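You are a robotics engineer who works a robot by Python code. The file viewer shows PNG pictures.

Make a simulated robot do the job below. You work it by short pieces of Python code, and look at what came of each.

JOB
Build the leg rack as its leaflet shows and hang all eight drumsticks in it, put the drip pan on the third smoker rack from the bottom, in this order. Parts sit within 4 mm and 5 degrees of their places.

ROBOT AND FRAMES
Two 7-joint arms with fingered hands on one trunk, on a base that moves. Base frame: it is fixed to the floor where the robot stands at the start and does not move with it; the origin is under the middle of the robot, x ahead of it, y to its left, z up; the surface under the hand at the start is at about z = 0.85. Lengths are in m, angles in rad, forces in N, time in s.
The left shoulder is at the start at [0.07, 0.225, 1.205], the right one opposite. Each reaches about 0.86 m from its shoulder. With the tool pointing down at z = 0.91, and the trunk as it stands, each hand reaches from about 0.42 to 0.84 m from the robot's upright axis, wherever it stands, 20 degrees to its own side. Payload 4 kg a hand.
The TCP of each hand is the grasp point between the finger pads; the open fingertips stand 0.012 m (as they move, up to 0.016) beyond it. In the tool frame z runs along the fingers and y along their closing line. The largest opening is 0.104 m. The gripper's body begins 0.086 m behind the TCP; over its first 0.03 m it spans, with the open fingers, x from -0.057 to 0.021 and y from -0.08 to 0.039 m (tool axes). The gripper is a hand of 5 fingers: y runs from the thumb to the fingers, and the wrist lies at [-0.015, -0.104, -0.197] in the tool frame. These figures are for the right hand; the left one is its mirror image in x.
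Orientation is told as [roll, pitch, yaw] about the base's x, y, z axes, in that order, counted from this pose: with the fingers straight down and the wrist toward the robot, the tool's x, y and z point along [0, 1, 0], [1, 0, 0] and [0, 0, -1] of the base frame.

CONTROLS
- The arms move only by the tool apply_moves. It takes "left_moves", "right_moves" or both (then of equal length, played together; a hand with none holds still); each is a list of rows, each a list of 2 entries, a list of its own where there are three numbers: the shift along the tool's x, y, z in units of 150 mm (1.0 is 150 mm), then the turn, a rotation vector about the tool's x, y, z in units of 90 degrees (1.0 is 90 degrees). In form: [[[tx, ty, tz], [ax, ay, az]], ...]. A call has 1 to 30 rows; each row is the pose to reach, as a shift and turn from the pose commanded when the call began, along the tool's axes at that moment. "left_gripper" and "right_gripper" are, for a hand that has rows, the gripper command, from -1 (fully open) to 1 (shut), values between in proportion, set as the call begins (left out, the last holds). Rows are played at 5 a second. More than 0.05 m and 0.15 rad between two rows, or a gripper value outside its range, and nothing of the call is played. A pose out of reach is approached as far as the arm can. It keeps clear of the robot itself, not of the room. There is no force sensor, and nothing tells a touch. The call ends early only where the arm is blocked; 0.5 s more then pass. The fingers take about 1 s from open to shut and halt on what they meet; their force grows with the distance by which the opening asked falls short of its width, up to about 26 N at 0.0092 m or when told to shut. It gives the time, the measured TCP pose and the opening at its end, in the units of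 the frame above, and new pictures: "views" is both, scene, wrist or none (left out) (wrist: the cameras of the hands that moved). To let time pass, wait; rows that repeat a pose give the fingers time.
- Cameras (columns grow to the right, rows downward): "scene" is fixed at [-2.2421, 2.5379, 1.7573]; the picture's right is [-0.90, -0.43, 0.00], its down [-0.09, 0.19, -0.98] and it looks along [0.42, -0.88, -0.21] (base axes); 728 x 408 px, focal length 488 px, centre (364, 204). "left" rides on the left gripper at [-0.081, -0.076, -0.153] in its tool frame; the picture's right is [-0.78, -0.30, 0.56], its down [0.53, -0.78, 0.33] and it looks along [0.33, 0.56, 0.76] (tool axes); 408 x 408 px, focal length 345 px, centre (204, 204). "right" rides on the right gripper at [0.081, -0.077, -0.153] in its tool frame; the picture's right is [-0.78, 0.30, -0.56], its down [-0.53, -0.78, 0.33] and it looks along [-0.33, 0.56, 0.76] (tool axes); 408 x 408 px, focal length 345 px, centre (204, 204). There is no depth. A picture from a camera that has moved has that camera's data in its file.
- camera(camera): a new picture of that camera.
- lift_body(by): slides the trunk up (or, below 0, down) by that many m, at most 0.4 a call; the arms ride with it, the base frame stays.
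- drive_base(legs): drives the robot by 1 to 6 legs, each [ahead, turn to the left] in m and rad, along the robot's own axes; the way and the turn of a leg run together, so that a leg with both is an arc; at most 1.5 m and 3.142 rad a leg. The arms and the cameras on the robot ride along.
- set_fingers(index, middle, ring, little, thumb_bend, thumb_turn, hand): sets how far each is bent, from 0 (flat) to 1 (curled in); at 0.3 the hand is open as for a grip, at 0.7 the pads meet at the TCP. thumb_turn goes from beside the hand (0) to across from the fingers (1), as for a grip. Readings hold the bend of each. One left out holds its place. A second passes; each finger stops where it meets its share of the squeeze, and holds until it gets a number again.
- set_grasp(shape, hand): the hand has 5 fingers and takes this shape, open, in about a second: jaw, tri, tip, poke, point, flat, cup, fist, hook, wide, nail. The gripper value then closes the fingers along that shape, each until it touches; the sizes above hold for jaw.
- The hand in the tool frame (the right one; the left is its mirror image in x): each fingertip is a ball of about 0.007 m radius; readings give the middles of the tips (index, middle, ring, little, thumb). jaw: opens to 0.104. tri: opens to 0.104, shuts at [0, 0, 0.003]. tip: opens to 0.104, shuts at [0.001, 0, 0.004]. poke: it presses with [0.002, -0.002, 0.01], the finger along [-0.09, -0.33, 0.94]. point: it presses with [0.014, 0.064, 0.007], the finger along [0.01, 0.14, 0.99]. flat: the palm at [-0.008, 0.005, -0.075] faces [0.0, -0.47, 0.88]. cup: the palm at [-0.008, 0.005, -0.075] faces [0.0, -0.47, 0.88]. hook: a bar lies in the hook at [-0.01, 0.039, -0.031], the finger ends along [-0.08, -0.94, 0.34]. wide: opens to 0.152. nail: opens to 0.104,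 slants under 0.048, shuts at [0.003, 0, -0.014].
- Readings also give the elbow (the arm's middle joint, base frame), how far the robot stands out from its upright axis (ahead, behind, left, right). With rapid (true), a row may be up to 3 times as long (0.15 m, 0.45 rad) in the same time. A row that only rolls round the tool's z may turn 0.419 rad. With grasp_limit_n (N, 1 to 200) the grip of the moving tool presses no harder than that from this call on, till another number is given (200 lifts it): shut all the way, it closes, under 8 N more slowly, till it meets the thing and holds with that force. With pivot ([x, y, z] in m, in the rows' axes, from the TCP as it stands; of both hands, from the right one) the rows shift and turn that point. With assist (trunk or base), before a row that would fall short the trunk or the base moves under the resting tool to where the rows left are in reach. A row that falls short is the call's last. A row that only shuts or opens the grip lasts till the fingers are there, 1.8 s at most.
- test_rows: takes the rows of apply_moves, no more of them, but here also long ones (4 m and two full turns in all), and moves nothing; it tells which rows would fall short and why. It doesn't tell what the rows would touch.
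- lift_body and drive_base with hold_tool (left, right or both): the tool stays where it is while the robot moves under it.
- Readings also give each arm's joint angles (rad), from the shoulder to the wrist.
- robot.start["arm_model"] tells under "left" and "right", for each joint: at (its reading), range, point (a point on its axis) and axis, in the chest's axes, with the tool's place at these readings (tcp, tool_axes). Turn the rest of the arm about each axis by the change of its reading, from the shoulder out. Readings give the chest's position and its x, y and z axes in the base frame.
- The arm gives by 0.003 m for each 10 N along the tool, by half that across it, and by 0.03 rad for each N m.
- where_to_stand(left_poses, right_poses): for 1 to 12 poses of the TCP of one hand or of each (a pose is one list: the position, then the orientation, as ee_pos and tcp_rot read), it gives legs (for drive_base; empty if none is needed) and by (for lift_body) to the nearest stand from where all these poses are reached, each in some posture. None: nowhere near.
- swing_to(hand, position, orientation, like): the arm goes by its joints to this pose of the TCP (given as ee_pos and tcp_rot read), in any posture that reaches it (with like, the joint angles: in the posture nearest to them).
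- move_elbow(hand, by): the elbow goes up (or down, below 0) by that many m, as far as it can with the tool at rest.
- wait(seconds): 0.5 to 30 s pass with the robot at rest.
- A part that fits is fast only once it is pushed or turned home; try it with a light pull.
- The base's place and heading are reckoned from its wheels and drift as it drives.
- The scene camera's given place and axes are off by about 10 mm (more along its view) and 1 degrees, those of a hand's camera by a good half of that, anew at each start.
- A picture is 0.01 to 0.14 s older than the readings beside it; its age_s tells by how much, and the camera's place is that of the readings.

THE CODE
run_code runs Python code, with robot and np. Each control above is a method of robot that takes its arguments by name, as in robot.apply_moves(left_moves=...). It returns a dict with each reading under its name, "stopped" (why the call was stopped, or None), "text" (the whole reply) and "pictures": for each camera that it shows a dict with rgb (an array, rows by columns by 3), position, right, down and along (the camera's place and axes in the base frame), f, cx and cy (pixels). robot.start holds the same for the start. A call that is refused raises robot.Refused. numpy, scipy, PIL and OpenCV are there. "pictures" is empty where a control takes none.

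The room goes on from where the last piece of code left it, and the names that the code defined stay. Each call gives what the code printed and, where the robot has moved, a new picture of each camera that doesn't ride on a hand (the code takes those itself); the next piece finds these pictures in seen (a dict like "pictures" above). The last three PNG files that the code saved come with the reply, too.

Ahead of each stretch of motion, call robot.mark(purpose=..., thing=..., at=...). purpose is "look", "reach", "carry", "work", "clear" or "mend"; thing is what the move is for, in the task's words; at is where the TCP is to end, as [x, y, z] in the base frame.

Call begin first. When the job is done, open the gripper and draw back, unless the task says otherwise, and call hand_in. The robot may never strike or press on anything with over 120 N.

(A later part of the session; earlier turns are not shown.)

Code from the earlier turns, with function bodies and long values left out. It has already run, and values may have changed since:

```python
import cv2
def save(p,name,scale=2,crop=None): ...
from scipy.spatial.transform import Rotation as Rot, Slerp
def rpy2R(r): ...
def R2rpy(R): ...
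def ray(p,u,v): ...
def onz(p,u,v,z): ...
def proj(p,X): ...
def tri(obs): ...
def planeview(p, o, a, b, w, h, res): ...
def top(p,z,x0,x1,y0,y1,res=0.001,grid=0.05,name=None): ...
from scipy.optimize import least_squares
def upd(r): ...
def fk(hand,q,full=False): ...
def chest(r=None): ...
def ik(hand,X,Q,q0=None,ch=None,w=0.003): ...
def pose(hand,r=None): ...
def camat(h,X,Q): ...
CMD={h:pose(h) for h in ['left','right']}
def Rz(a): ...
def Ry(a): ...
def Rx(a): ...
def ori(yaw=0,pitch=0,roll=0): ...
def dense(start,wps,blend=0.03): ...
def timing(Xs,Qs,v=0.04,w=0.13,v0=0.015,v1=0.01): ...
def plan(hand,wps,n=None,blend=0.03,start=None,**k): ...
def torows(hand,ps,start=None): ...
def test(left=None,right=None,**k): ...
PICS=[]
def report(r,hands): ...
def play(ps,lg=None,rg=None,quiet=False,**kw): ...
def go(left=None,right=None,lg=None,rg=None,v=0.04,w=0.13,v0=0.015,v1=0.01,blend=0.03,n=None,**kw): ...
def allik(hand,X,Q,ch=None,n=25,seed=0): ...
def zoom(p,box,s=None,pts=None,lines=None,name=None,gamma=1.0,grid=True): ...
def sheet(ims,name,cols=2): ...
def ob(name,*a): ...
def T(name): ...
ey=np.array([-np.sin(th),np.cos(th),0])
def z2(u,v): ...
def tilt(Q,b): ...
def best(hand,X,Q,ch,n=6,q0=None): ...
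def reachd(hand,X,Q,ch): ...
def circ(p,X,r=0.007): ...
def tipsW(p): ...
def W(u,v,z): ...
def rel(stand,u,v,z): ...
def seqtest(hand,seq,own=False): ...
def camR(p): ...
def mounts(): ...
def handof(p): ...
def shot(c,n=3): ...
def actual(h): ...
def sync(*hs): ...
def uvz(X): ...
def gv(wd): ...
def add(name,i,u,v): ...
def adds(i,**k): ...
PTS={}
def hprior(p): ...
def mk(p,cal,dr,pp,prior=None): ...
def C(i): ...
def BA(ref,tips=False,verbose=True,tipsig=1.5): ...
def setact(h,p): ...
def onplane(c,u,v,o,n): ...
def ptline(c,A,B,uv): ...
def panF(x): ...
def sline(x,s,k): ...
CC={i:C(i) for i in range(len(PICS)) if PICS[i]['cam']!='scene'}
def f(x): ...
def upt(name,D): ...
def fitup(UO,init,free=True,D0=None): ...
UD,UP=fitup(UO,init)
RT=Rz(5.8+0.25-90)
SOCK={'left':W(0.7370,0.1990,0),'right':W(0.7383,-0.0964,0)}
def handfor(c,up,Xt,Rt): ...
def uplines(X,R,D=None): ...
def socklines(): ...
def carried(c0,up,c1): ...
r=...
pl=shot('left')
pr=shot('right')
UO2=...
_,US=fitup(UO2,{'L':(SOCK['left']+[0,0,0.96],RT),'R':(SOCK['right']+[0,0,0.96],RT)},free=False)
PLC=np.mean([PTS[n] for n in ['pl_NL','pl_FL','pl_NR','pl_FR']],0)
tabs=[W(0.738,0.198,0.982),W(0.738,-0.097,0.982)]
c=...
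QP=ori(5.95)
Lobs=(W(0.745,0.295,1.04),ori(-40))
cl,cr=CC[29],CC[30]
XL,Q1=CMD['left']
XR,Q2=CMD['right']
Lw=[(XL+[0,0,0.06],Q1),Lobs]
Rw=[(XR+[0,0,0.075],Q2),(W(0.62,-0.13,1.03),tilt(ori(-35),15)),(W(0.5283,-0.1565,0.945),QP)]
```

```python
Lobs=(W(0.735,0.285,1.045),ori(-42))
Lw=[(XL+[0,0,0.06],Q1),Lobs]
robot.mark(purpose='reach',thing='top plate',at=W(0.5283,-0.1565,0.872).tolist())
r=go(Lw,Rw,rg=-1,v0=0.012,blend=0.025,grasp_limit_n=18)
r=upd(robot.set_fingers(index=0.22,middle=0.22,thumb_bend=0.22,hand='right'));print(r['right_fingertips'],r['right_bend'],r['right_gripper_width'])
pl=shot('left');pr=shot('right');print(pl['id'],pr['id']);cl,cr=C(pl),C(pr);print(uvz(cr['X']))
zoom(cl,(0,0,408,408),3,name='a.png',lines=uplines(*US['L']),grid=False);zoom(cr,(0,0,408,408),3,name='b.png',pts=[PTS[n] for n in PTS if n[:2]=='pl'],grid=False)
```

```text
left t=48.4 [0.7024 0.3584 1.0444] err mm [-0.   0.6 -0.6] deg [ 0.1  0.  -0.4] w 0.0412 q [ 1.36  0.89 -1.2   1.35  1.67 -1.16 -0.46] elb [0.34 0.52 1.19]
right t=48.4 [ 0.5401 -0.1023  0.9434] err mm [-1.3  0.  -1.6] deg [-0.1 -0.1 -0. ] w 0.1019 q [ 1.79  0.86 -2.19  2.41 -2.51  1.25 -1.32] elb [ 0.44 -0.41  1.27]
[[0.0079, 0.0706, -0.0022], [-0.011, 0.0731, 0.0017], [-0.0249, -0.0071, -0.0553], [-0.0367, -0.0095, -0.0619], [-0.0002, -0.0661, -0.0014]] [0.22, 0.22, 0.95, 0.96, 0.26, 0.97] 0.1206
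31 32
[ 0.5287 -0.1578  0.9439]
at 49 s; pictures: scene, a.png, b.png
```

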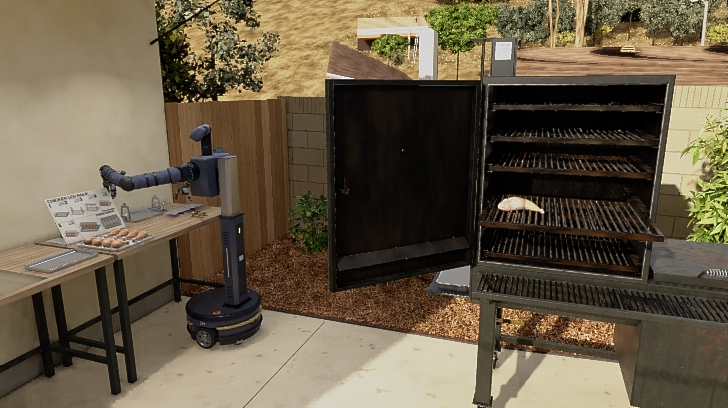

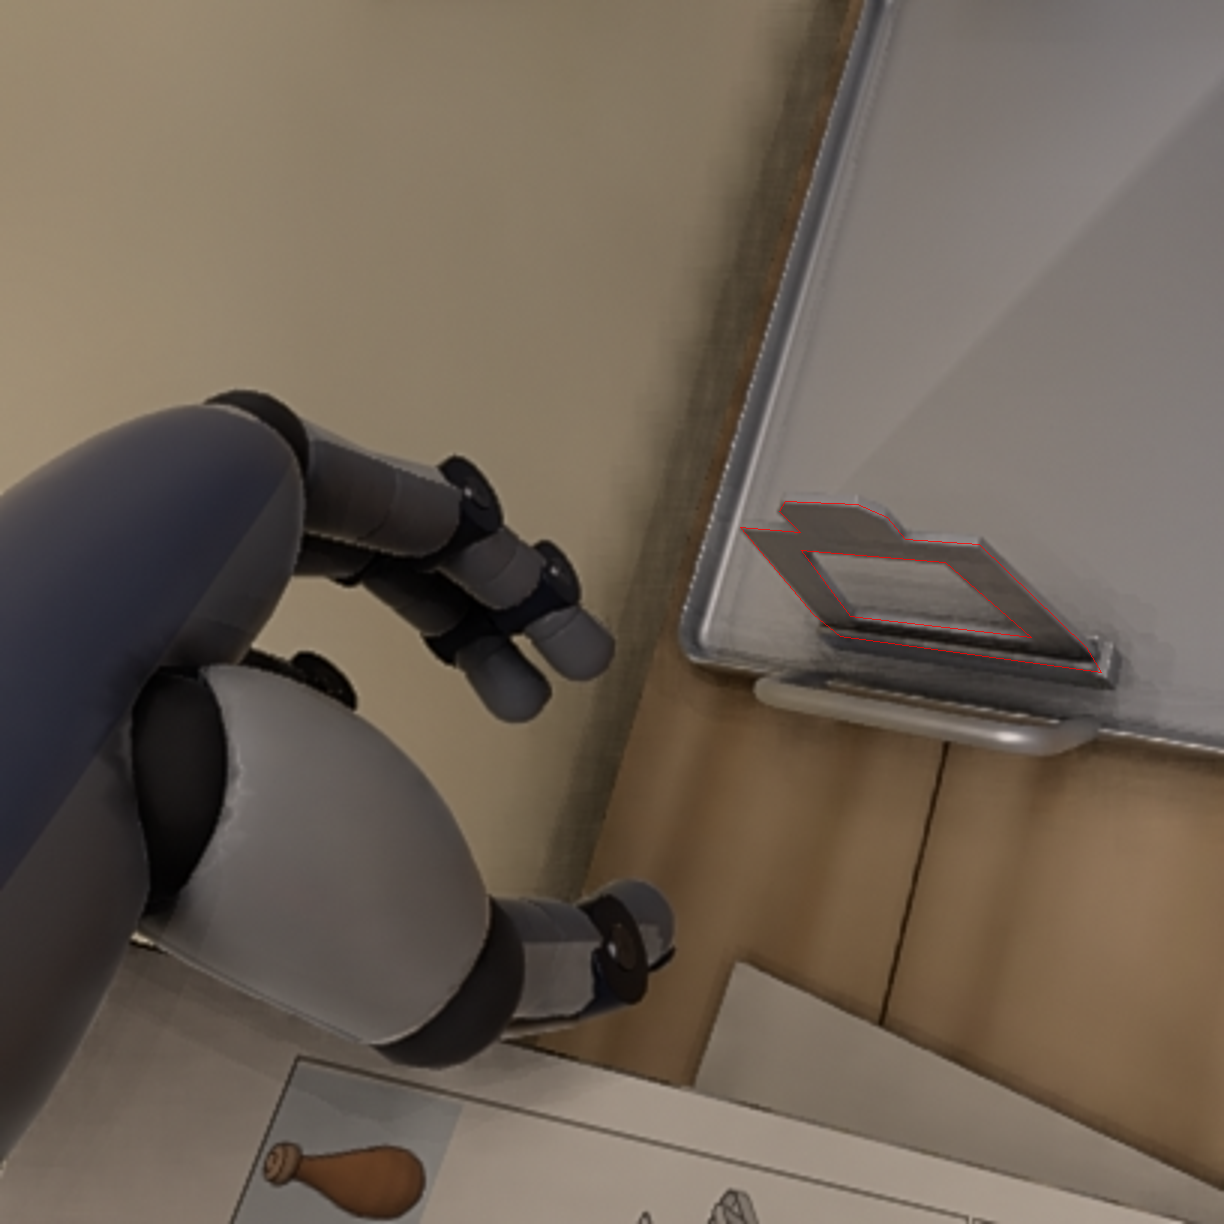

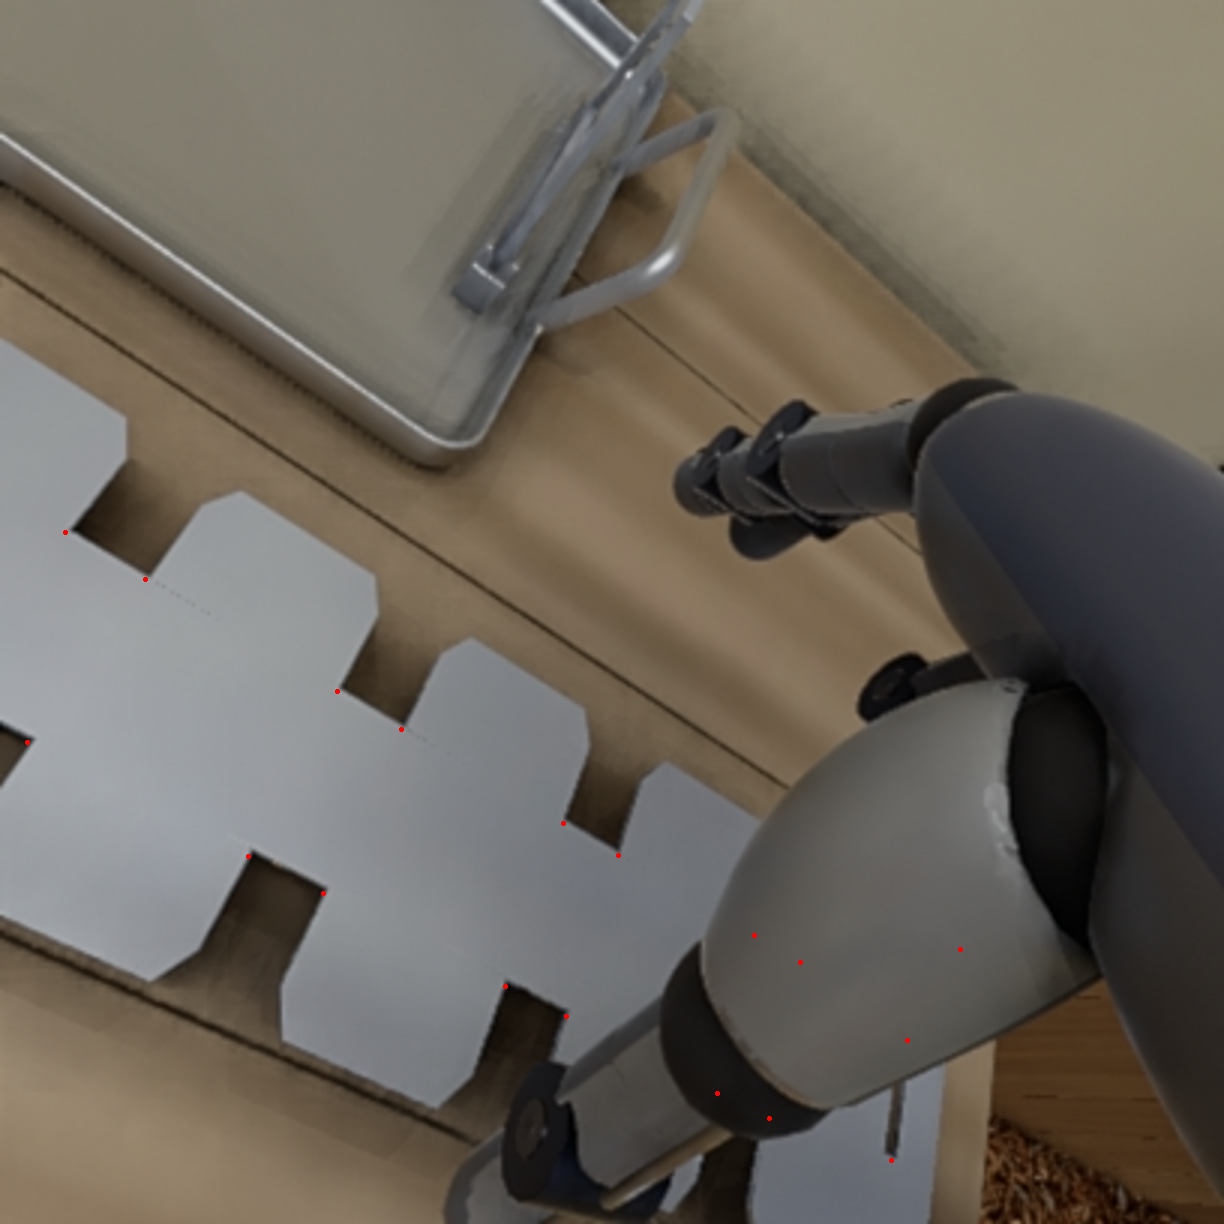

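```python
def refine(p,uv,win=3):
    g=cv2.cvtColor(p['rgb'],cv2.COLOR_RGB2GRAY).astype(np.float32)
    q=cv2.cornerSubPix(g,np.float32([[uv]])-0.5,(win,win),(-1,-1),(3,50,0.01));return tuple(q[0,0]+0.5)
d=dict(pl_f1a=(71/3,530/3),pl_f1b=(149/3,577/3),pl_f2a=(340/3,689/3),pl_f2b=(404/3,727/3),pl_f3a=(565/3,821/3),pl_f3b=(620/3,852/3),pl_n1b=(35/3,739/3),pl_n2a=(251/3,850/3),pl_n2b=(327/3,887/3),pl_n3a=(506/3,981/3),pl_n3b=(568/3,1011/3))
d={k:refine(PICS[32],v) for k,v in d.items()};print({k:np.round(v,1).tolist() for k,v in d.items()});adds(32,**d)
BA(1,tips=True,tipsig=2.0)
print(uvz(C(32)['X']))
PLC=np.mean([PTS[n] for n in PTS if n[:4] in('pl_n','pl_f')],0);print(uvz(PLC))
# leaflet
o=[(2,refine(PICS[2],(267.8,229.3))),(5,refine(PICS[5],(295.2,128.4)))];X1,e=tri([(C(i),*uv) for i,uv in o]);print('BL',uvz(X1),e)
o=[(2,(290.3,129.5)),(5,(322.5,30.3))];X2,e=tri([(C(i),*uv) for i,uv in o]);print('cross',uvz(X2),e)
X3=onz(C(0),313.7,157,X1[2]);print('BR',uvz(X3))
nL=np.cross(X3-X1,X2-X1);nL/=np.linalg.norm(nL);print(uvz(nL))
print('TL',uvz(onplane(C(2),178,68,X1,nL)),'TR inner',uvz(onplane(C(31),99,352.5,X1,nL)),'edge',uvz(onplane(C(31),170,346,X1,nL)),uvz(onplane(C(31),400,396,X1,nL)))
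print('foot',uvz(onz(C(31),245.5,320.5,0.855)))
```

```text
{'pl_f1a': [23.600000381469727, 176.6999969482422], 'pl_f1b': [49.900001525878906, 192.39999389648438], 'pl_f2a': [113.19999694824219, 229.10000610351562], 'pl_f2b': [134.8000030517578, 242.10000610351562], 'pl_f3a': [188.10000610351562, 272.8999938964844], 'pl_f3b': [206.1999969482422, 283.8999938964844], 'pl_n1b': [11.5, 246.3000030517578], 'pl_n2a': [84.19999694824219, 283.3999938964844], 'pl_n2b': [109.0, 296.20001220703125], 'pl_n3a': [169.0, 327.1000061035156], 'pl_n3b': [189.0, 336.8999938964844]}
cost 54.63911776861353 n 278
left mm [-5.5 -7.9 -0.5] +- [0.8 0.7 0.9] deg [0.1  0.21 0.05] +- [0.1  0.1  0.09]
right mm [-0.7 -0.9  3.5] +- [0.6 0.6 0.8] deg [-0.08 -0.14 -0.01] +- [0.07 0.08 0.09]
drift {0: array([ 0.4, -0.2,  1.4]), 2: array([ 0.7, -1.1, -0.3])}
  tip 3 right 0 [-0.1  0.5]
  tip 3 right 1 [0.9 0.3]
  tip 3 right 2 [1.8 1.8]
  tip 7 right 0 [ 0.9 -0.8]
  tip 7 right 1 [0.1 0.9]
  tip 2 left 0 [1.1 0.6]
  tip 2 left 1 [ 0.7 -0. ]
  tip 2 left 2 [1.  0.2]
  tip 10 left 0 [-0.  -0.6]
[ 0.5274 -0.1574  0.9446]
[ 0.528  -0.1563  0.8751]
BL [0.6325 0.7564 0.8533] [array([-0.1, -0. ]), array([0.1, 0. ])]
cross [0.6894 0.6405 0.9769] [array([ 0., -0.]), array([-0.,  0.])]
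BR [0.6008 0.3372 0.8533]
[-0.8811  0.0667  0.4682]
TL [0.7723 0.7402 1.1188] TR inner [0.728  0.333  1.0933] edge [0.7136 0.3247 1.0674] [0.6375 0.3252 0.9241]
foot [0.7896 0.3221 0.855 ]
at 49 s; pictures: none, as the robot has not moved
```

```python
s1=shot('scene');d=np.abs(s1['rgb'].astype(int)-PICS[4]['rgb'].astype(int)).sum(2);print('leaflet region diff',d[215:243,50:100].mean(),d[215:243,50:100].max())
setact('right',32)
G=W(0.5285,-0.1555,0.873)
r=go(None,[(G+[0,0,0.035],QP),(G,QP)],v=0.025,blend=0.01)
p1=shot('right');c=C(p1);print(p1['id'],uvz(c['X']))
r=upd(robot.set_fingers(index=0.45,middle=0.45,thumb_bend=0.45,hand='right'));print(r['right_fingertips'],r['right_bend'],r['right_gripper_width'])
p2=shot('right')
sheet([zoom(C(q),(60,110,320,408),3,pts=[PTS[n] for n in PTS if n[:2]=='pl']) for q in (p1,p2)],'a.png')
```

```text
leaflet region diff 12.53357142857143 106
right t=50.5 [ 0.54   -0.1002  0.8723] err mm [-1.5  1.1 -0.7] deg [-0.  -0.1 -0.2] w 0.1206 q [ 1.57  0.82 -2.2   2.3  -2.72  1.23 -1.27] elb [ 0.46 -0.4   1.22]
34 [ 0.5283 -0.1554  0.8726]
[[0.0058, 0.0441, 0.0054], [-0.0122, 0.0422, 0.0058], [-0.0249, -0.0071, -0.0553], [-0.0367, -0.0095, -0.0619], [-0.0003, -0.0674, -0.0014]] [0.41, 0.42, 0.95, 0.96, 0.28, 0.97] 0.0969
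at 52 s; pictures: scene, a.png
```

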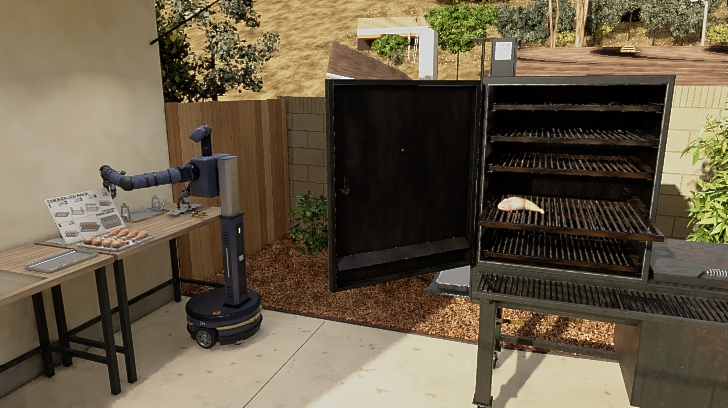

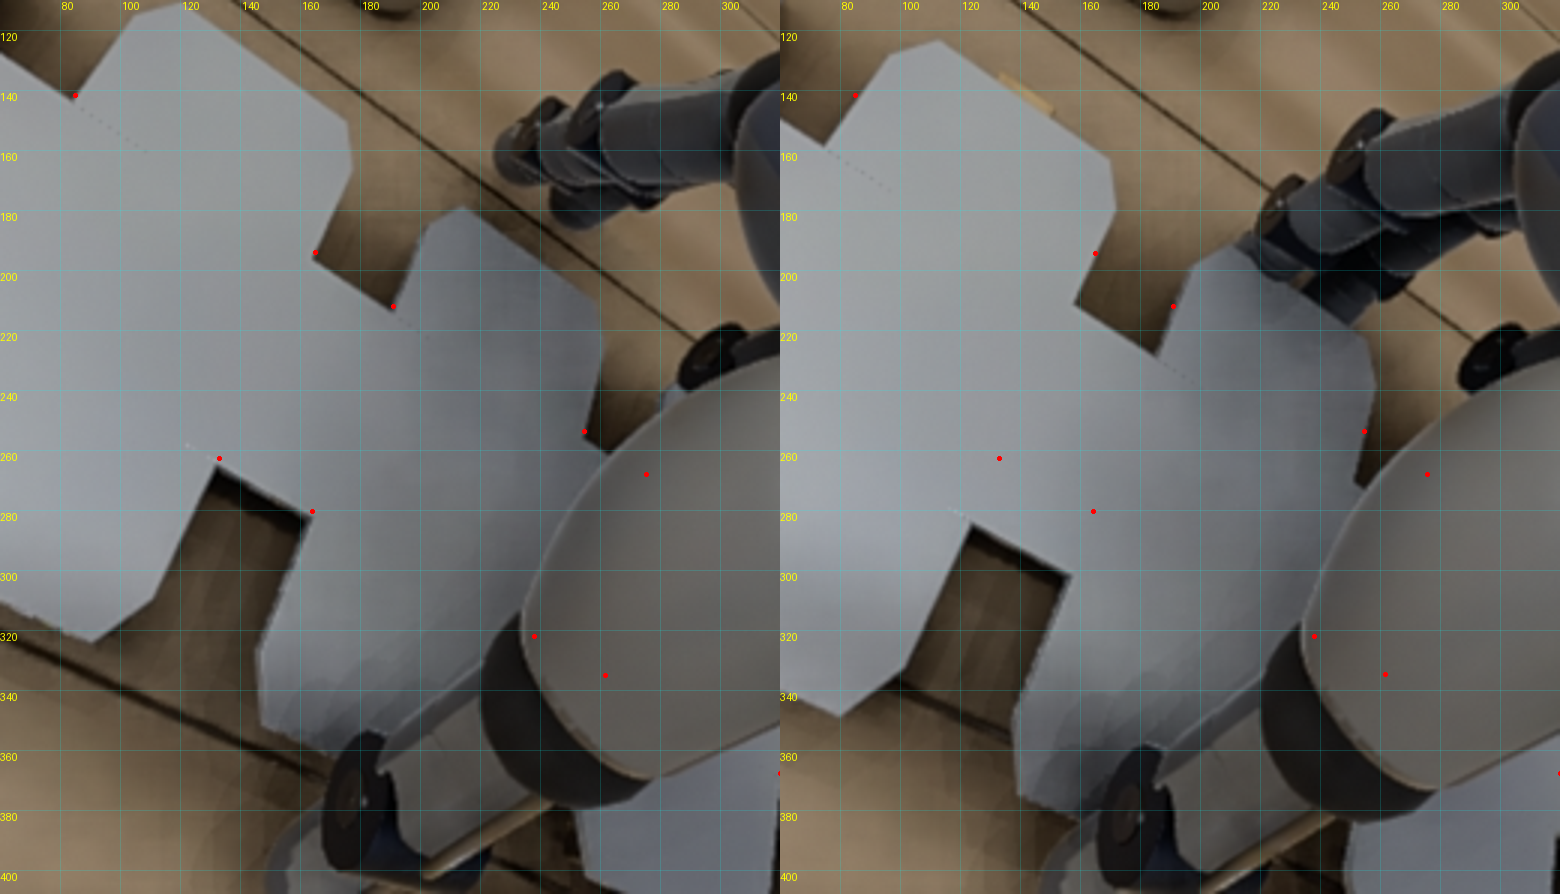

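```python
sheet([zoom(PICS[4],(35,170,145,255),9,grid=True),zoom(s1,(35,170,145,255),9,grid=True)],'a.png')
a=cv2.cvtColor(PICS[4]['rgb'],cv2.COLOR_RGB2GRAY).astype(np.float32);b=cv2.cvtColor(s1['rgb'],cv2.COLOR_RGB2GRAY).astype(np.float32)
for box in [(50,198,85,222),(62,218,120,238)]:
    x0,y0,x1,y1=box;print(cv2.phaseCorrelate(a[y0:y1,x0:x1].copy(),b[y0:y1,x0:x1].copy(),cv2.createHanningWindow((x1-x0,y1-y0),cv2.CV_32F)))
```

```text
((0.012136826010713975, 0.025248172221875365), 0.9953354795773824)
((-0.053546359012326405, -0.023267238164883963), 0.9496305378278097)
at 52 s; pictures: a.png
```

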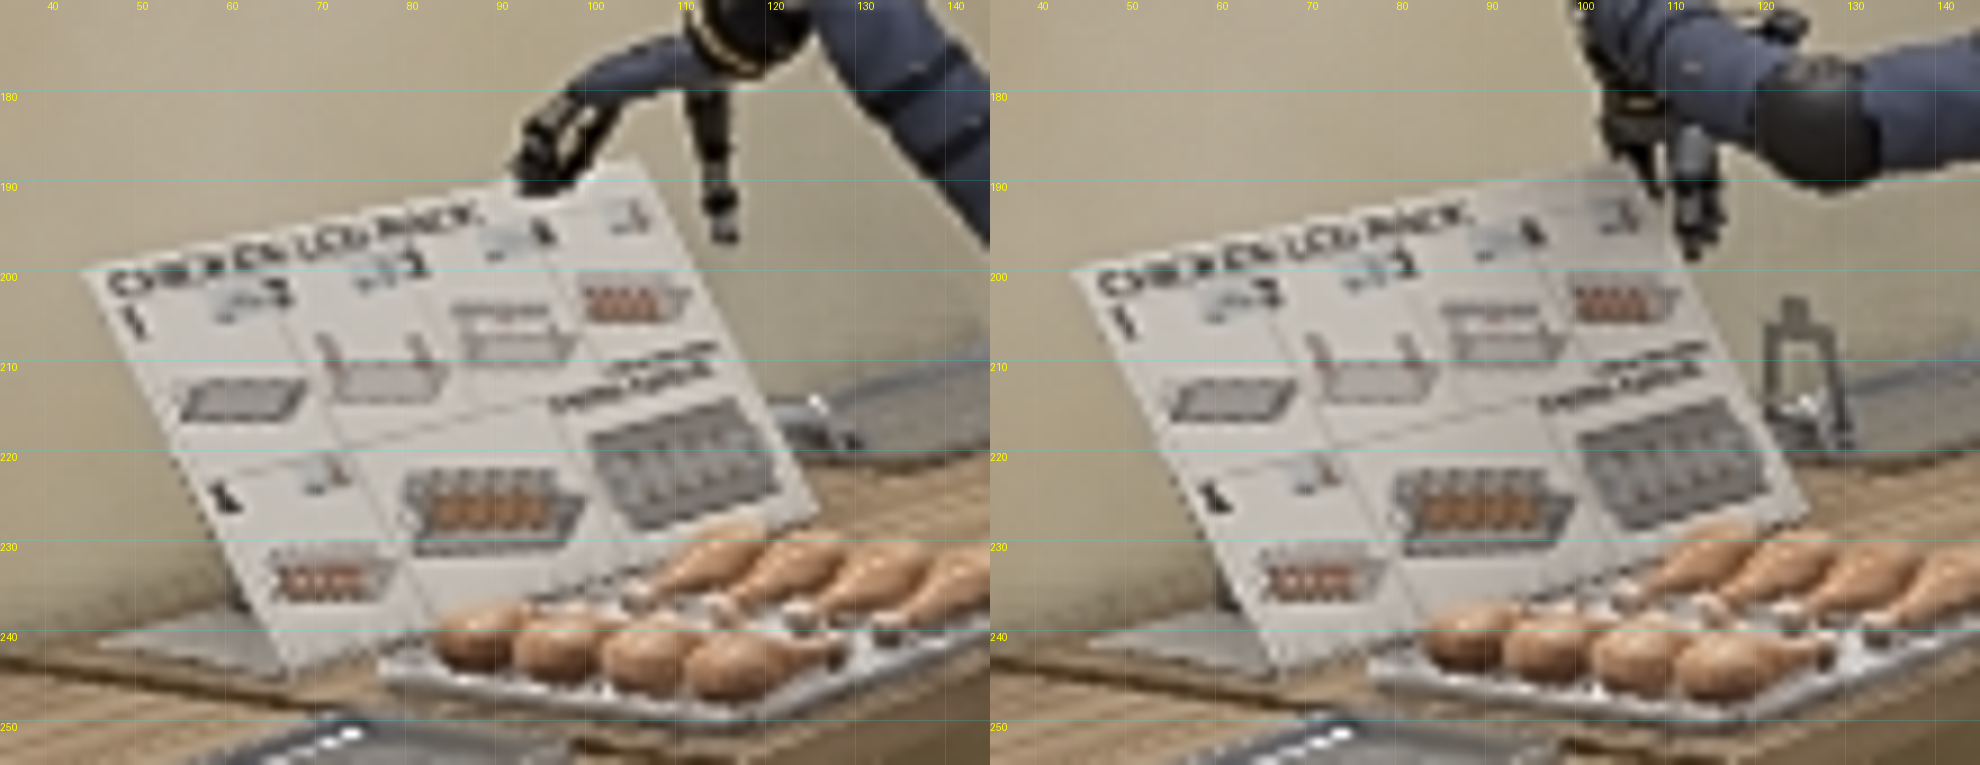

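```python
r=go(None,[CMD['right']],rg=1.0,grasp_limit_n=20);print(r['right_fingertips'],r['right_bend'],r['right_gripper_width'])
p3=shot('right')
sheet([zoom(C(q),(60,110,320,408),3,pts=[PTS[n] for n in PTS if n[:2]=='pl']) for q in (p2,p3)],'a.png')
```

```text
right t=52.7 [ 0.5403 -0.099   0.8733] err mm [-1.2  2.3  0.3] deg [-0.1  0.4 -0.1] w 0.0859 q [ 1.58  0.82 -2.2   2.3  -2.7   1.22 -1.27] elb [ 0.46 -0.4   1.22]
[[0.0081, 0.0435, 0.0048], [-0.0088, 0.036, 0.0029], [-0.0249, -0.0064, -0.0609], [-0.0359, -0.0082, -0.067], [-0.0004, -0.0611, 0.0012]] [0.42, 0.48, 0.99, 1.0, 0.3, 0.98] 0.0859
at 53 s; pictures: scene, a.png
```

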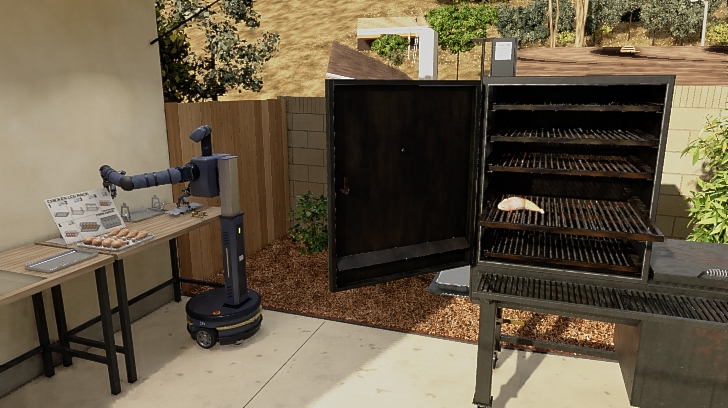

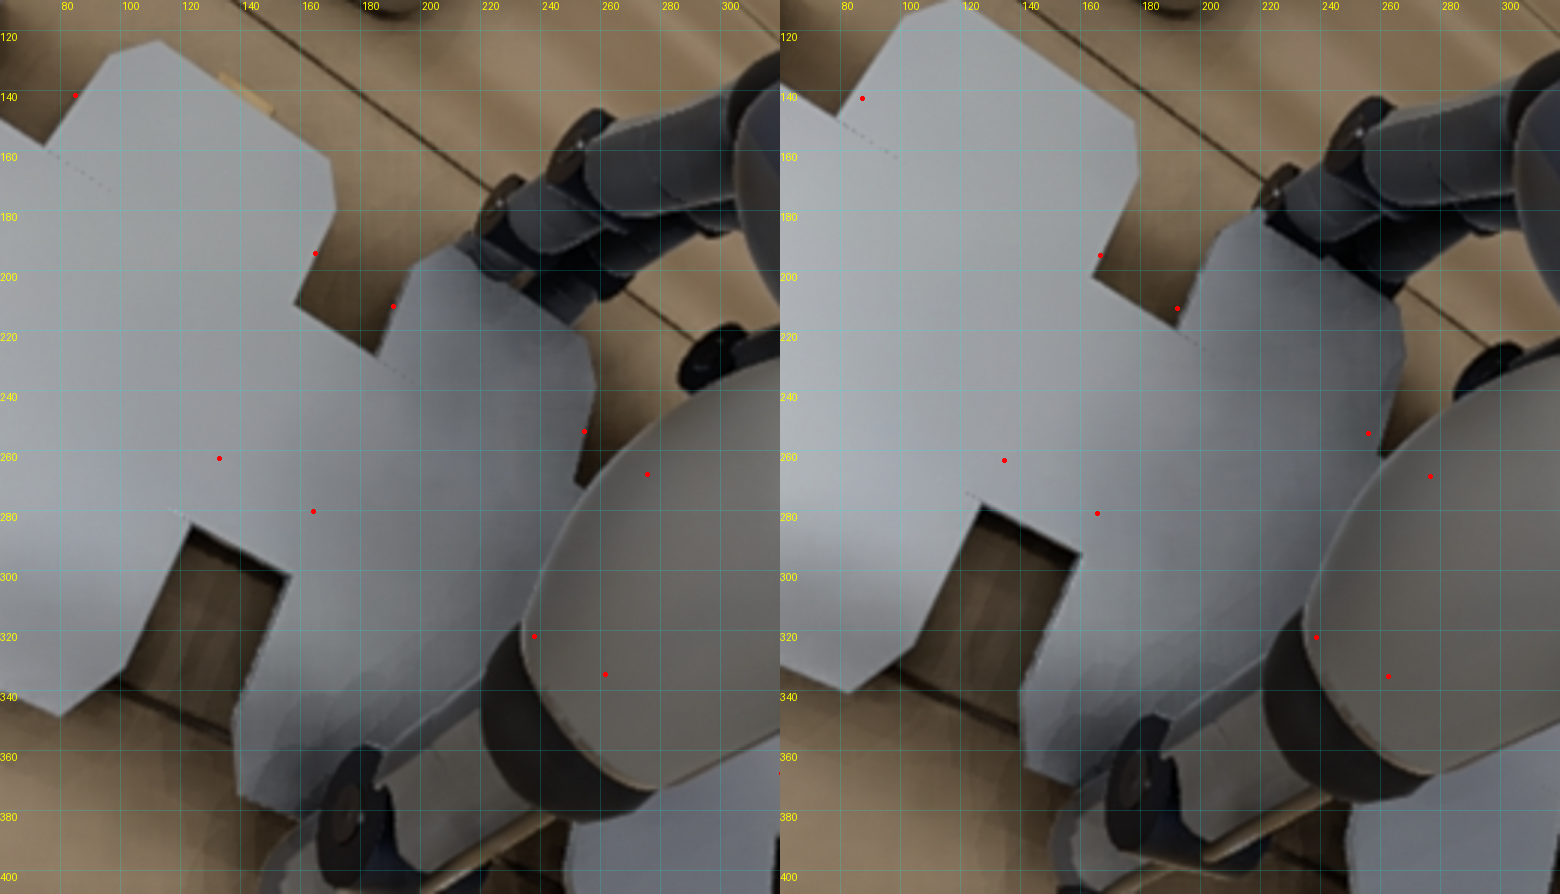

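```python
PD=dict(L=0.1645,Wd=0.050,sb=0.0201,sw=0.00875,pitch=0.0637,ch=0.0057,chd=0.008,ts=0.1476,tl=0.0159,tw=0.0023)
def plate_outline(D=PD):
    side=[(D['Wd'],D['L'])]
    for k in (1.5,.5,-.5,-1.5):
        c=k*D['pitch'];side+=[(D['Wd'],c+D['sw']+D['ch']),(D['Wd']-D['chd'],c+D['sw']),(D['sb'],c+D['sw']),(D['sb'],c-D['sw']),(D['Wd']-D['chd'],c-D['sw']),(D['Wd'],c-D['sw']-D['ch'])]
    side+=[(D['Wd'],-D['L'])]
    o=side+[(-a,b) for a,b in side[::-1]]+side[:1]
    sl=[[(a,s*D['ts']+b) for a,b in [(D['tl'],D['tw']),(D['tl'],-D['tw']),(-D['tl'],-D['tw']),(-D['tl'],D['tw']),(D['tl'],D['tw'])]] for s in(1,-1)]
    return [np.c_[np.array(L),np.zeros(len(L))] for L in [o]+sl]
def pllines(X,R): return [X+L@R.T for L in plate_outline()]
def ppt(n):
    n=n[3:] if n.startswith('pl_') else n
    if n[0] in 'nf' and n[1].isdigit():
        c=(2.5-int(n[1]))*PD['pitch'];s=1 if n[0]=='f' else -1
        a,b={'a':(PD['sb'],PD['sw']),'b':(PD['sb'],-PD['sw']),'A':(PD['Wd'],PD['sw']+PD['ch']),'B':(PD['Wd'],-PD['sw']-PD['ch'])}[n[2]]
        return np.array([s*a,c+b,0])
    return np.array({'NL':(-1,1),'FL':(1,1),'NR':(-1,-1),'FR':(1,-1)}[n]+(0,))*[PD['Wd'],PD['L'],0]
def fitpts(obs,X0,R0_,fn=ppt):
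    def un(x): return X0+x[:3],Rot.from_rotvec(x[3:]).as_matrix()@R0_
    def f(x):
        X,R=un(x);return np.concatenate([proj(c,X+R@fn(k))-uv for c,d in obs for k,uv in d.items()])
    s=least_squares(f,np.zeros(6),x_scale=0.001,loss='soft_l1',f_scale=0.6);print('rms',np.sqrt(np.mean(s.fun**2)).round(2));return un(s.x)
from scipy.ndimage import map_coordinates,gaussian_filter
def edgefit(cams,X0,R0_,model=None,rng=2.5,iters=3,masks=None,thr=6,prior=None,verbose=True):
    model=model or plate_outline();X,R=X0,R0_
    ims=[gaussian_filter(c['rgb'].astype(float),(0.6,0.6,0)) for c in cams]
    for it in range(iters):
        O=[]
        for ci,(c,im) in enumerate(zip(cams,ims)):
            for L in model:
                for A,B in zip(L[:-1],L[1:]):
                    if min((X+R@A-c['position'])@c['along'],(X+R@B-c['position'])@c['along'])<0.03: continue
                    a,b=proj(c,np.array([X+R@A,X+R@B]));ln=np.linalg.norm(b-a)
                    if ln<5: continue
                    nr=np.array([-(b-a)[1],(b-a)[0]])/ln
                    for t in np.linspace(2/ln,1-2/ln,max(2,min(40,int(ln/3)))):
                        Pm=A+(B-A)*t;q=proj(c,X+R@Pm)
                        if not(4<q[0]<404 and 4<q[1]<404):continue
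                        if masks and masks[ci] is not None and masks[ci][int(q[1]),int(q[0])]:continue
                        s=np.arange(-rng-.5,rng+.51,0.25);pp=q[None]+s[:,None]*nr-0.5
                        v=np.stack([map_coordinates(im[...,k],[pp[:,1],pp[:,0]],order=1) for k in range(3)],1)
                        g=np.linalg.norm(v[4:]-v[:-4],axis=1);ss=s[2:-2];j=g.argmax()
                        if g[j]<thr or j in(0,len(g)-1):continue
                        wv=np.clip(g-0.7*g[j],0,None)*(abs(ss-ss[j])<1.3);off=(wv*ss).sum()/wv.sum()
                        O.append((ci,Pm,q+off*nr,nr))
        G=[(cams[ci],np.array([o[1] for o in O if o[0]==ci]),np.array([o[2] for o in O if o[0]==ci]),np.array([o[3] for o in O if o[0]==ci])) for ci in range(len(cams)) if any(o[0]==ci for o in O)]
        def un(x): return X+x[:3],Rot.from_rotvec(x[3:]).as_matrix()@R
        def f(x):
            x_,r_=un(x);return np.concatenate([((proj(c,x_+Pm@r_.T)-q)*n).sum(1) for c,Pm,q,n in G])
        s=least_squares(f,np.zeros(6),x_scale=0.001,loss='cauchy',f_scale=0.5);X,R=un(s.x)
    if verbose:print('edge n',len(O),'med',np.median(abs(s.fun)).round(2))
    return X,R
def rdeg(R,ref=None): return np.round(np.degrees(Rot.from_matrix(Rz(-5.8)@R@(Rz(5.8) if ref is None else ref).T@Rz(5.8)).as_rotvec()),2)
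def mask(poly):
    m=np.zeros((408,408),np.uint8);cv2.fillPoly(m,[np.int32(poly)],1);return m
MR=mask([(408,110),(300,115),(235,145),(212,175),(235,205),(270,215),(275,235),(228,300),(215,330),(165,345),(140,400),(140,408),(250,408),(250,388),(408,330)])
c=C(p3)
PL=fitpts([(c,dict(f1b=(78.3,149),f2a=(163.7,202.3),f2b=(192.3,220),f3a=(259.3,261.7),n2a=(127,277.3),n2b=(160.3,294.3),f2A=(177.7,150),n2A=(82.7,341)))],PLC,Rz(5.95))
PL=edgefit([c],*PL,masks=[MR]);print(uvz(PL[0]),rdeg(PL[1]))
print('in tool',c['Q'].T@(PL[0]-c['X']),[c['Q'].T@(PL[0]+PL[1]@np.array([s*0.05,0,0])-c['X']) for s in(-1,1)])
zoom(c,(0,0,408,408),3,name='a.png',lines=pllines(*PL),grid=False)
c0=C(p1);P1=edgefit([c0],PLC,Rz(5.95),masks=[MR],rng=4);print(uvz(P1[0]),rdeg(P1[1]))
```

```text
rms 0.37
edge n 313 med 0.18
[ 0.5209 -0.1552  0.879 ] [-0.35 -7.22  1.45]
in tool [-0.0008 -0.0072 -0.0061] [array([-0.002 , -0.0568,  0.0006]), array([ 0.0004,  0.0423, -0.0127])]
edge n 332 med 0.24
[ 0.5266 -0.1562  0.8754] [-0.14 -0.11  0.08]
at 53 s; pictures: a.png
```

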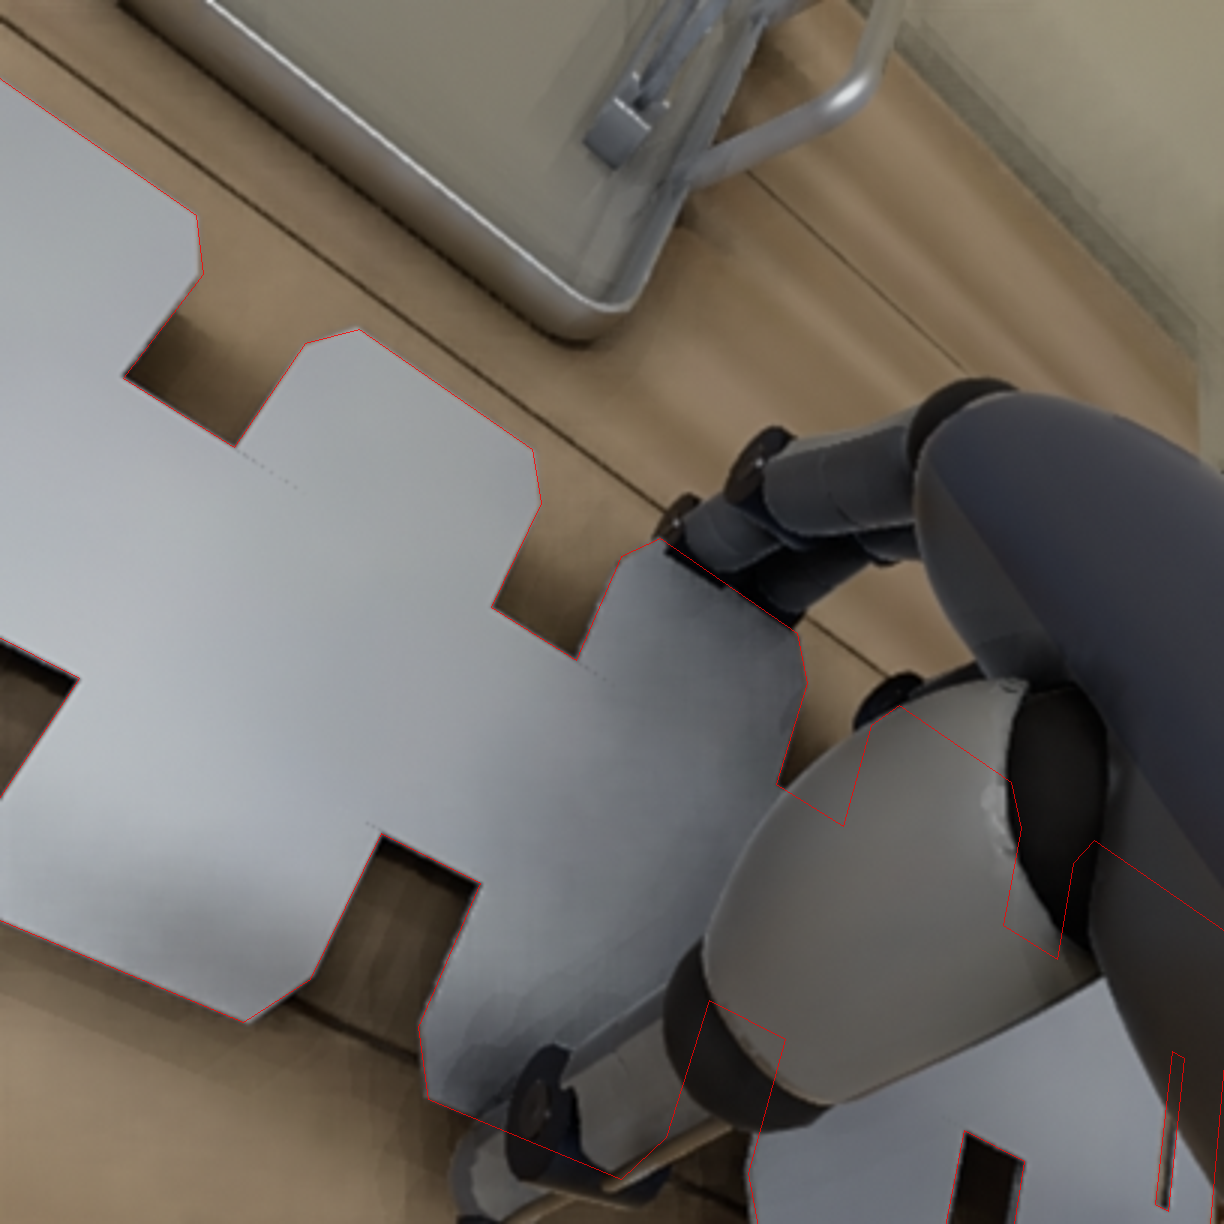

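```python
def about(pose_,pt,rv):
    D=Rot.from_rotvec(rv).as_matrix();return (pt+D@(pose_[0]-pt),D@pose_[1])
CMD['right']=(c['X'],CMD['right'][1])
far=PL[0]+PL[1]@np.array([0.05,0,0])
t=about(CMD['right'],far,-ey*np.radians(3.0));t=(t[0]-[0,0,0.0005],t[1])
r=play({'right':[CMD['right'],CMD['right'],t]},grasp_limit_n=3);print(r['right_fingertips'],r['right_gripper_width'])
r=play({'right':[t]},grasp_limit_n=18,rg=1.0);print(r['right_fingertips'],r['right_gripper_width'])
p4=shot('right');c=C(p4)
PL=edgefit([c],*PL,masks=[MR],rng=5,iters=5);PL=edgefit([c],*PL,masks=[MR]);print(uvz(PL[0]),rdeg(PL[1]))
print('in tool',c['Q'].T@(PL[0]-c['X']),[c['Q'].T@(PL[0]+PL[1]@np.array([s*0.05,0,0])-c['X']) for s in(-1,1)])
zoom(c,(0,0,408,408),3,name='a.png',lines=pllines(*PL),grid=False)
```

```text
right t=53.8 [ 0.5409 -0.0993  0.8716] err mm [-0.8  0.9  1.4] deg [-0.   0.2  0.1] w 0.0897 q [ 1.55  0.82 -2.21  2.32 -2.8   1.26 -1.24] elb [ 0.45 -0.4   1.21]
[[0.0084, 0.0471, 0.0037], [-0.0101, 0.0409, 0.0044], [-0.0249, -0.0052, -0.0638], [-0.0369, -0.0053, -0.0699], [0.0024, -0.0642, -0.0002]] 0.0897
right t=54.5 [ 0.5412 -0.0991  0.8726] err mm [-0.5  1.1  2.4] deg [-0.   0.2  0.1] w 0.0864 q [ 1.55  0.82 -2.21  2.32 -2.8   1.26 -1.24] elb [ 0.46 -0.4   1.21]
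[[0.0061, 0.0448, 0.0046], [-0.01, 0.0366, 0.0037], [-0.0249, -0.0052, -0.0638], [-0.0363, -0.0065, -0.0687], [0.0012, -0.0633, -0.0003]] 0.0864
edge n 321 med 0.26
edge n 315 med 0.24
[ 0.5211 -0.1555  0.8808] [-0.3  -7.74  0.9 ]
in tool [-0.0008 -0.0069 -0.0082] [array([-0.0014, -0.0567, -0.0038]), array([-0.0002,  0.0429, -0.0126])]
at 54 s; pictures: scene, a.png
```

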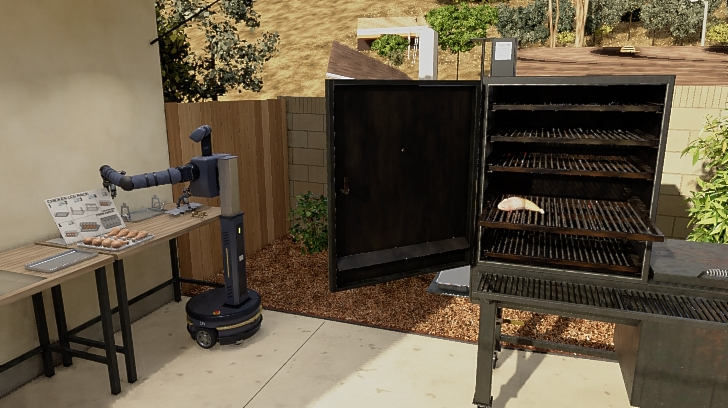

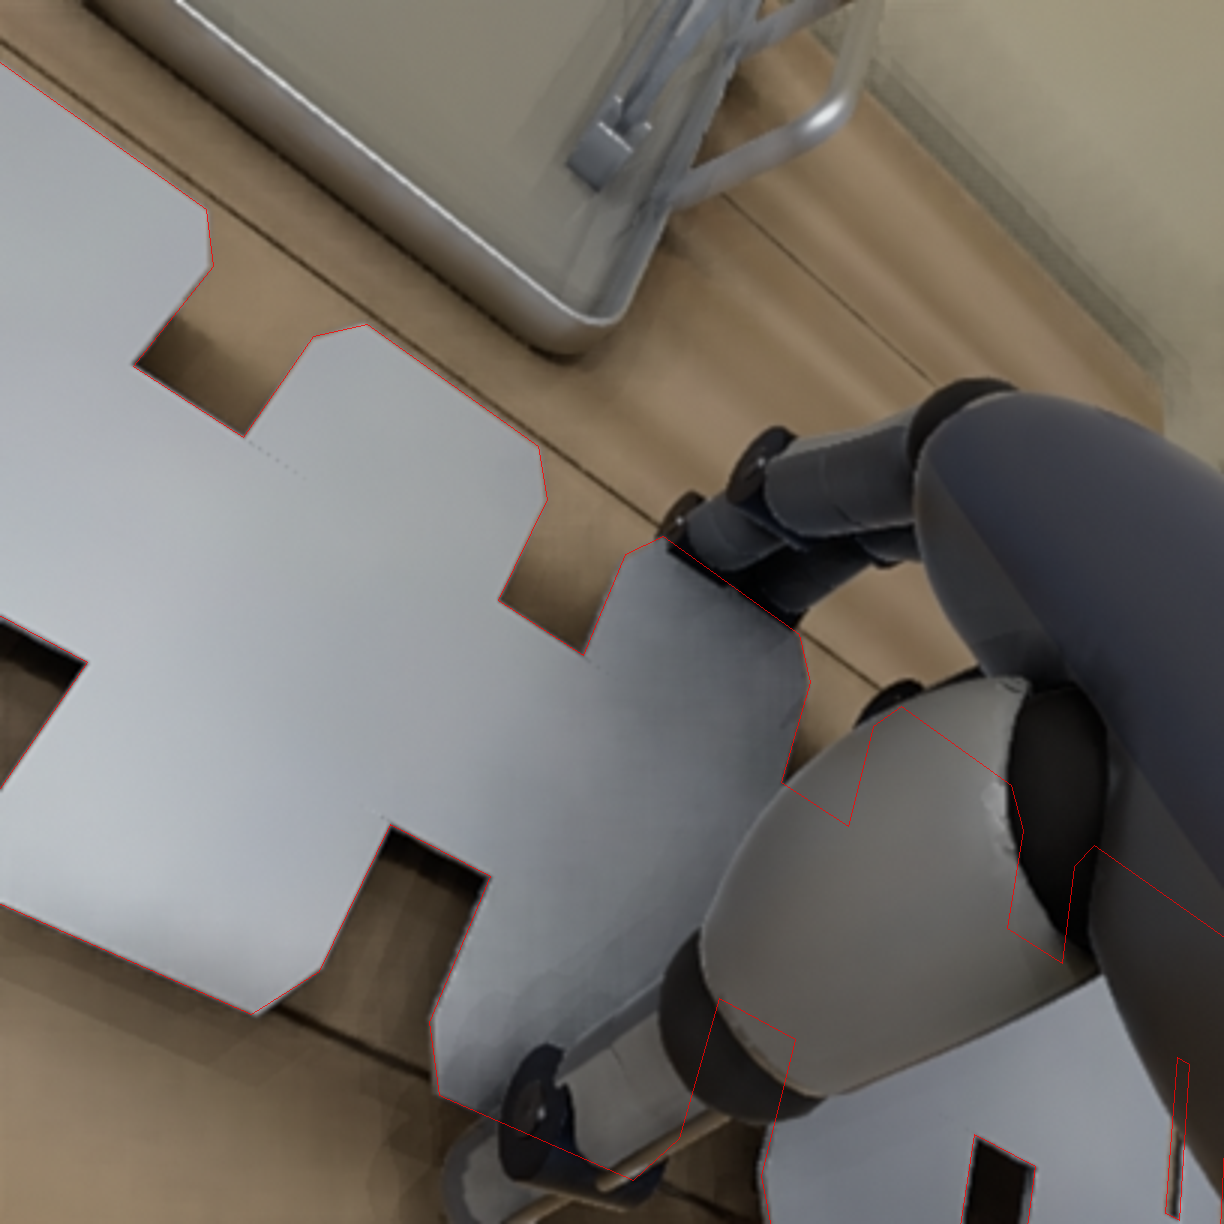

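```python
robot.mark(purpose='carry',thing='top plate',at=W(0.745,0.051,0.956).tolist())
CMD['right']=(c['X']-[0,0,0.0015],c['Q'])
X,Q=CMD['right']
r=play({'right':[(X+[0,0,z],Q) for z in (0.004,0.009,0.016,0.025)]});print(r['right_fingertips'],r['right_gripper_width'])
p5=shot('right');c1=C(p5);PL1=carried(c,PL,c1)
PL1=edgefit([c1],*PL1,masks=[MR],rng=5,iters=5);PL1=edgefit([c1],*PL1,masks=[MR]);print(uvz(PL1[0]),rdeg(PL1[1]))
print('in tool',c1['Q'].T@(PL1[0]-c1['X']),[c1['Q'].T@(PL1[0]+PL1[1]@np.array([s*0.05,0,0])-c1['X']) for s in(-1,1)])
zoom(c1,(0,0,408,408),2,name='a.png',lines=pllines(*PL1),grid=False)
```

```text
right t=55.8 [ 0.5407 -0.1008  0.8958] err mm [-0.6 -0.4 -0.7] deg [-0.  -0.2  0. ] w 0.0362 q [ 1.6   0.84 -2.18  2.36 -2.73  1.28 -1.27] elb [ 0.45 -0.41  1.22]
[[0.0084, 0.0262, 0.0037], [-0.0091, 0.021, 0.002], [-0.0251, -0.0032, -0.065], [-0.037, -0.0044, -0.0694], [0.0014, -0.0247, 0.0027]] 0.0362
edge n 108 med 0.64
edge n 86 med 0.21
[ 0.5259 -0.1536  0.9083] [0.9  3.59 1.2 ]
in tool [ 0.0021 -0.0016 -0.0121] [array([ 0.0012, -0.0513, -0.0177]), array([ 0.003 ,  0.0481, -0.0065])]
at 56 s; pictures: scene, a.png
```

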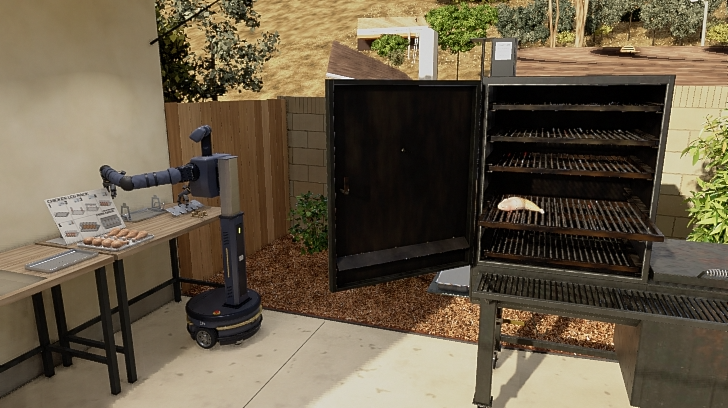

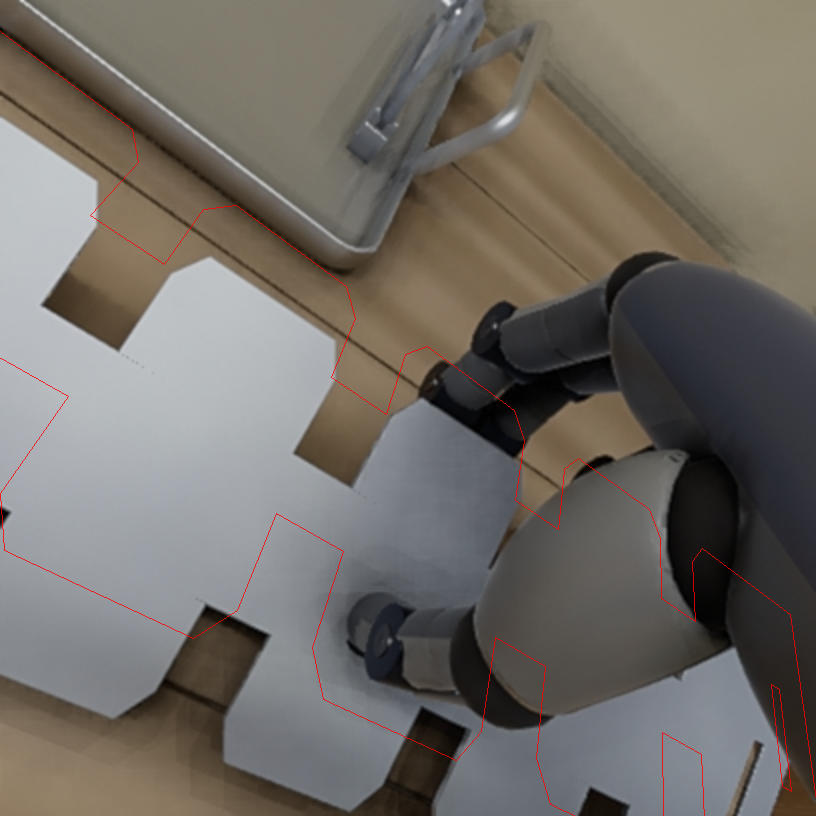

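```python
PL1=fitpts([(c1,dict(f1a=(20.5,152.5),f1b=(60,175),f2a=(146.5,226.5),f2b=(176.5,243),f2A=(167.5,170),n2a=(102.5,301.5),n2b=(135,317),n2A=(57,358.5),n2B=(112,381),n3a=(211,353.5),n3b=(235,365),n3A=(176,405)))],PLC,Rz(5.95))
MR2=mask([(408,110),(300,115),(235,145),(205,185),(225,210),(270,235),(240,295),(180,290),(168,315),(190,345),(240,360),(270,368),(408,330)])
PL1=edgefit([c1],*PL1,masks=[MR2]);print(uvz(PL1[0]),rdeg(PL1[1]))
print('in tool',c1['Q'].T@(PL1[0]-c1['X']),[c1['Q'].T@(PL1[0]+PL1[1]@np.array([s*0.05,0,0])-c1['X']) for s in(-1,1)])
print([uvz(PL1[0]+PL1[1]@ppt(n)) for n in('NL','FL','NR','FR')])
zoom(c1,(0,0,408,408),3,name='a.png',lines=pllines(*PL1),grid=False)
s2=shot('scene');zoom(s2,(150,185,230,230),14,name='b.png')
zoom(PICS[10],(200,70,360,190),8,name='c.png',gamma=0.5)
```

```text
rms 0.74
edge n 354 med 0.2
[ 0.5101 -0.1562  0.8886] [ -0.48 -24.93   1.39]
in tool [-0.0004 -0.0184  0.0067] [array([-0.0014, -0.0647,  0.0255]), array([ 0.0007,  0.0279, -0.0121])]
[array([0.4612, 0.007 , 0.8654]), array([0.5519, 0.0095, 0.9075]), array([ 0.4684, -0.3219,  0.8698]), array([ 0.559 , -0.3193,  0.9119])]
at 56 s; pictures: a.png, b.png, c.png
```

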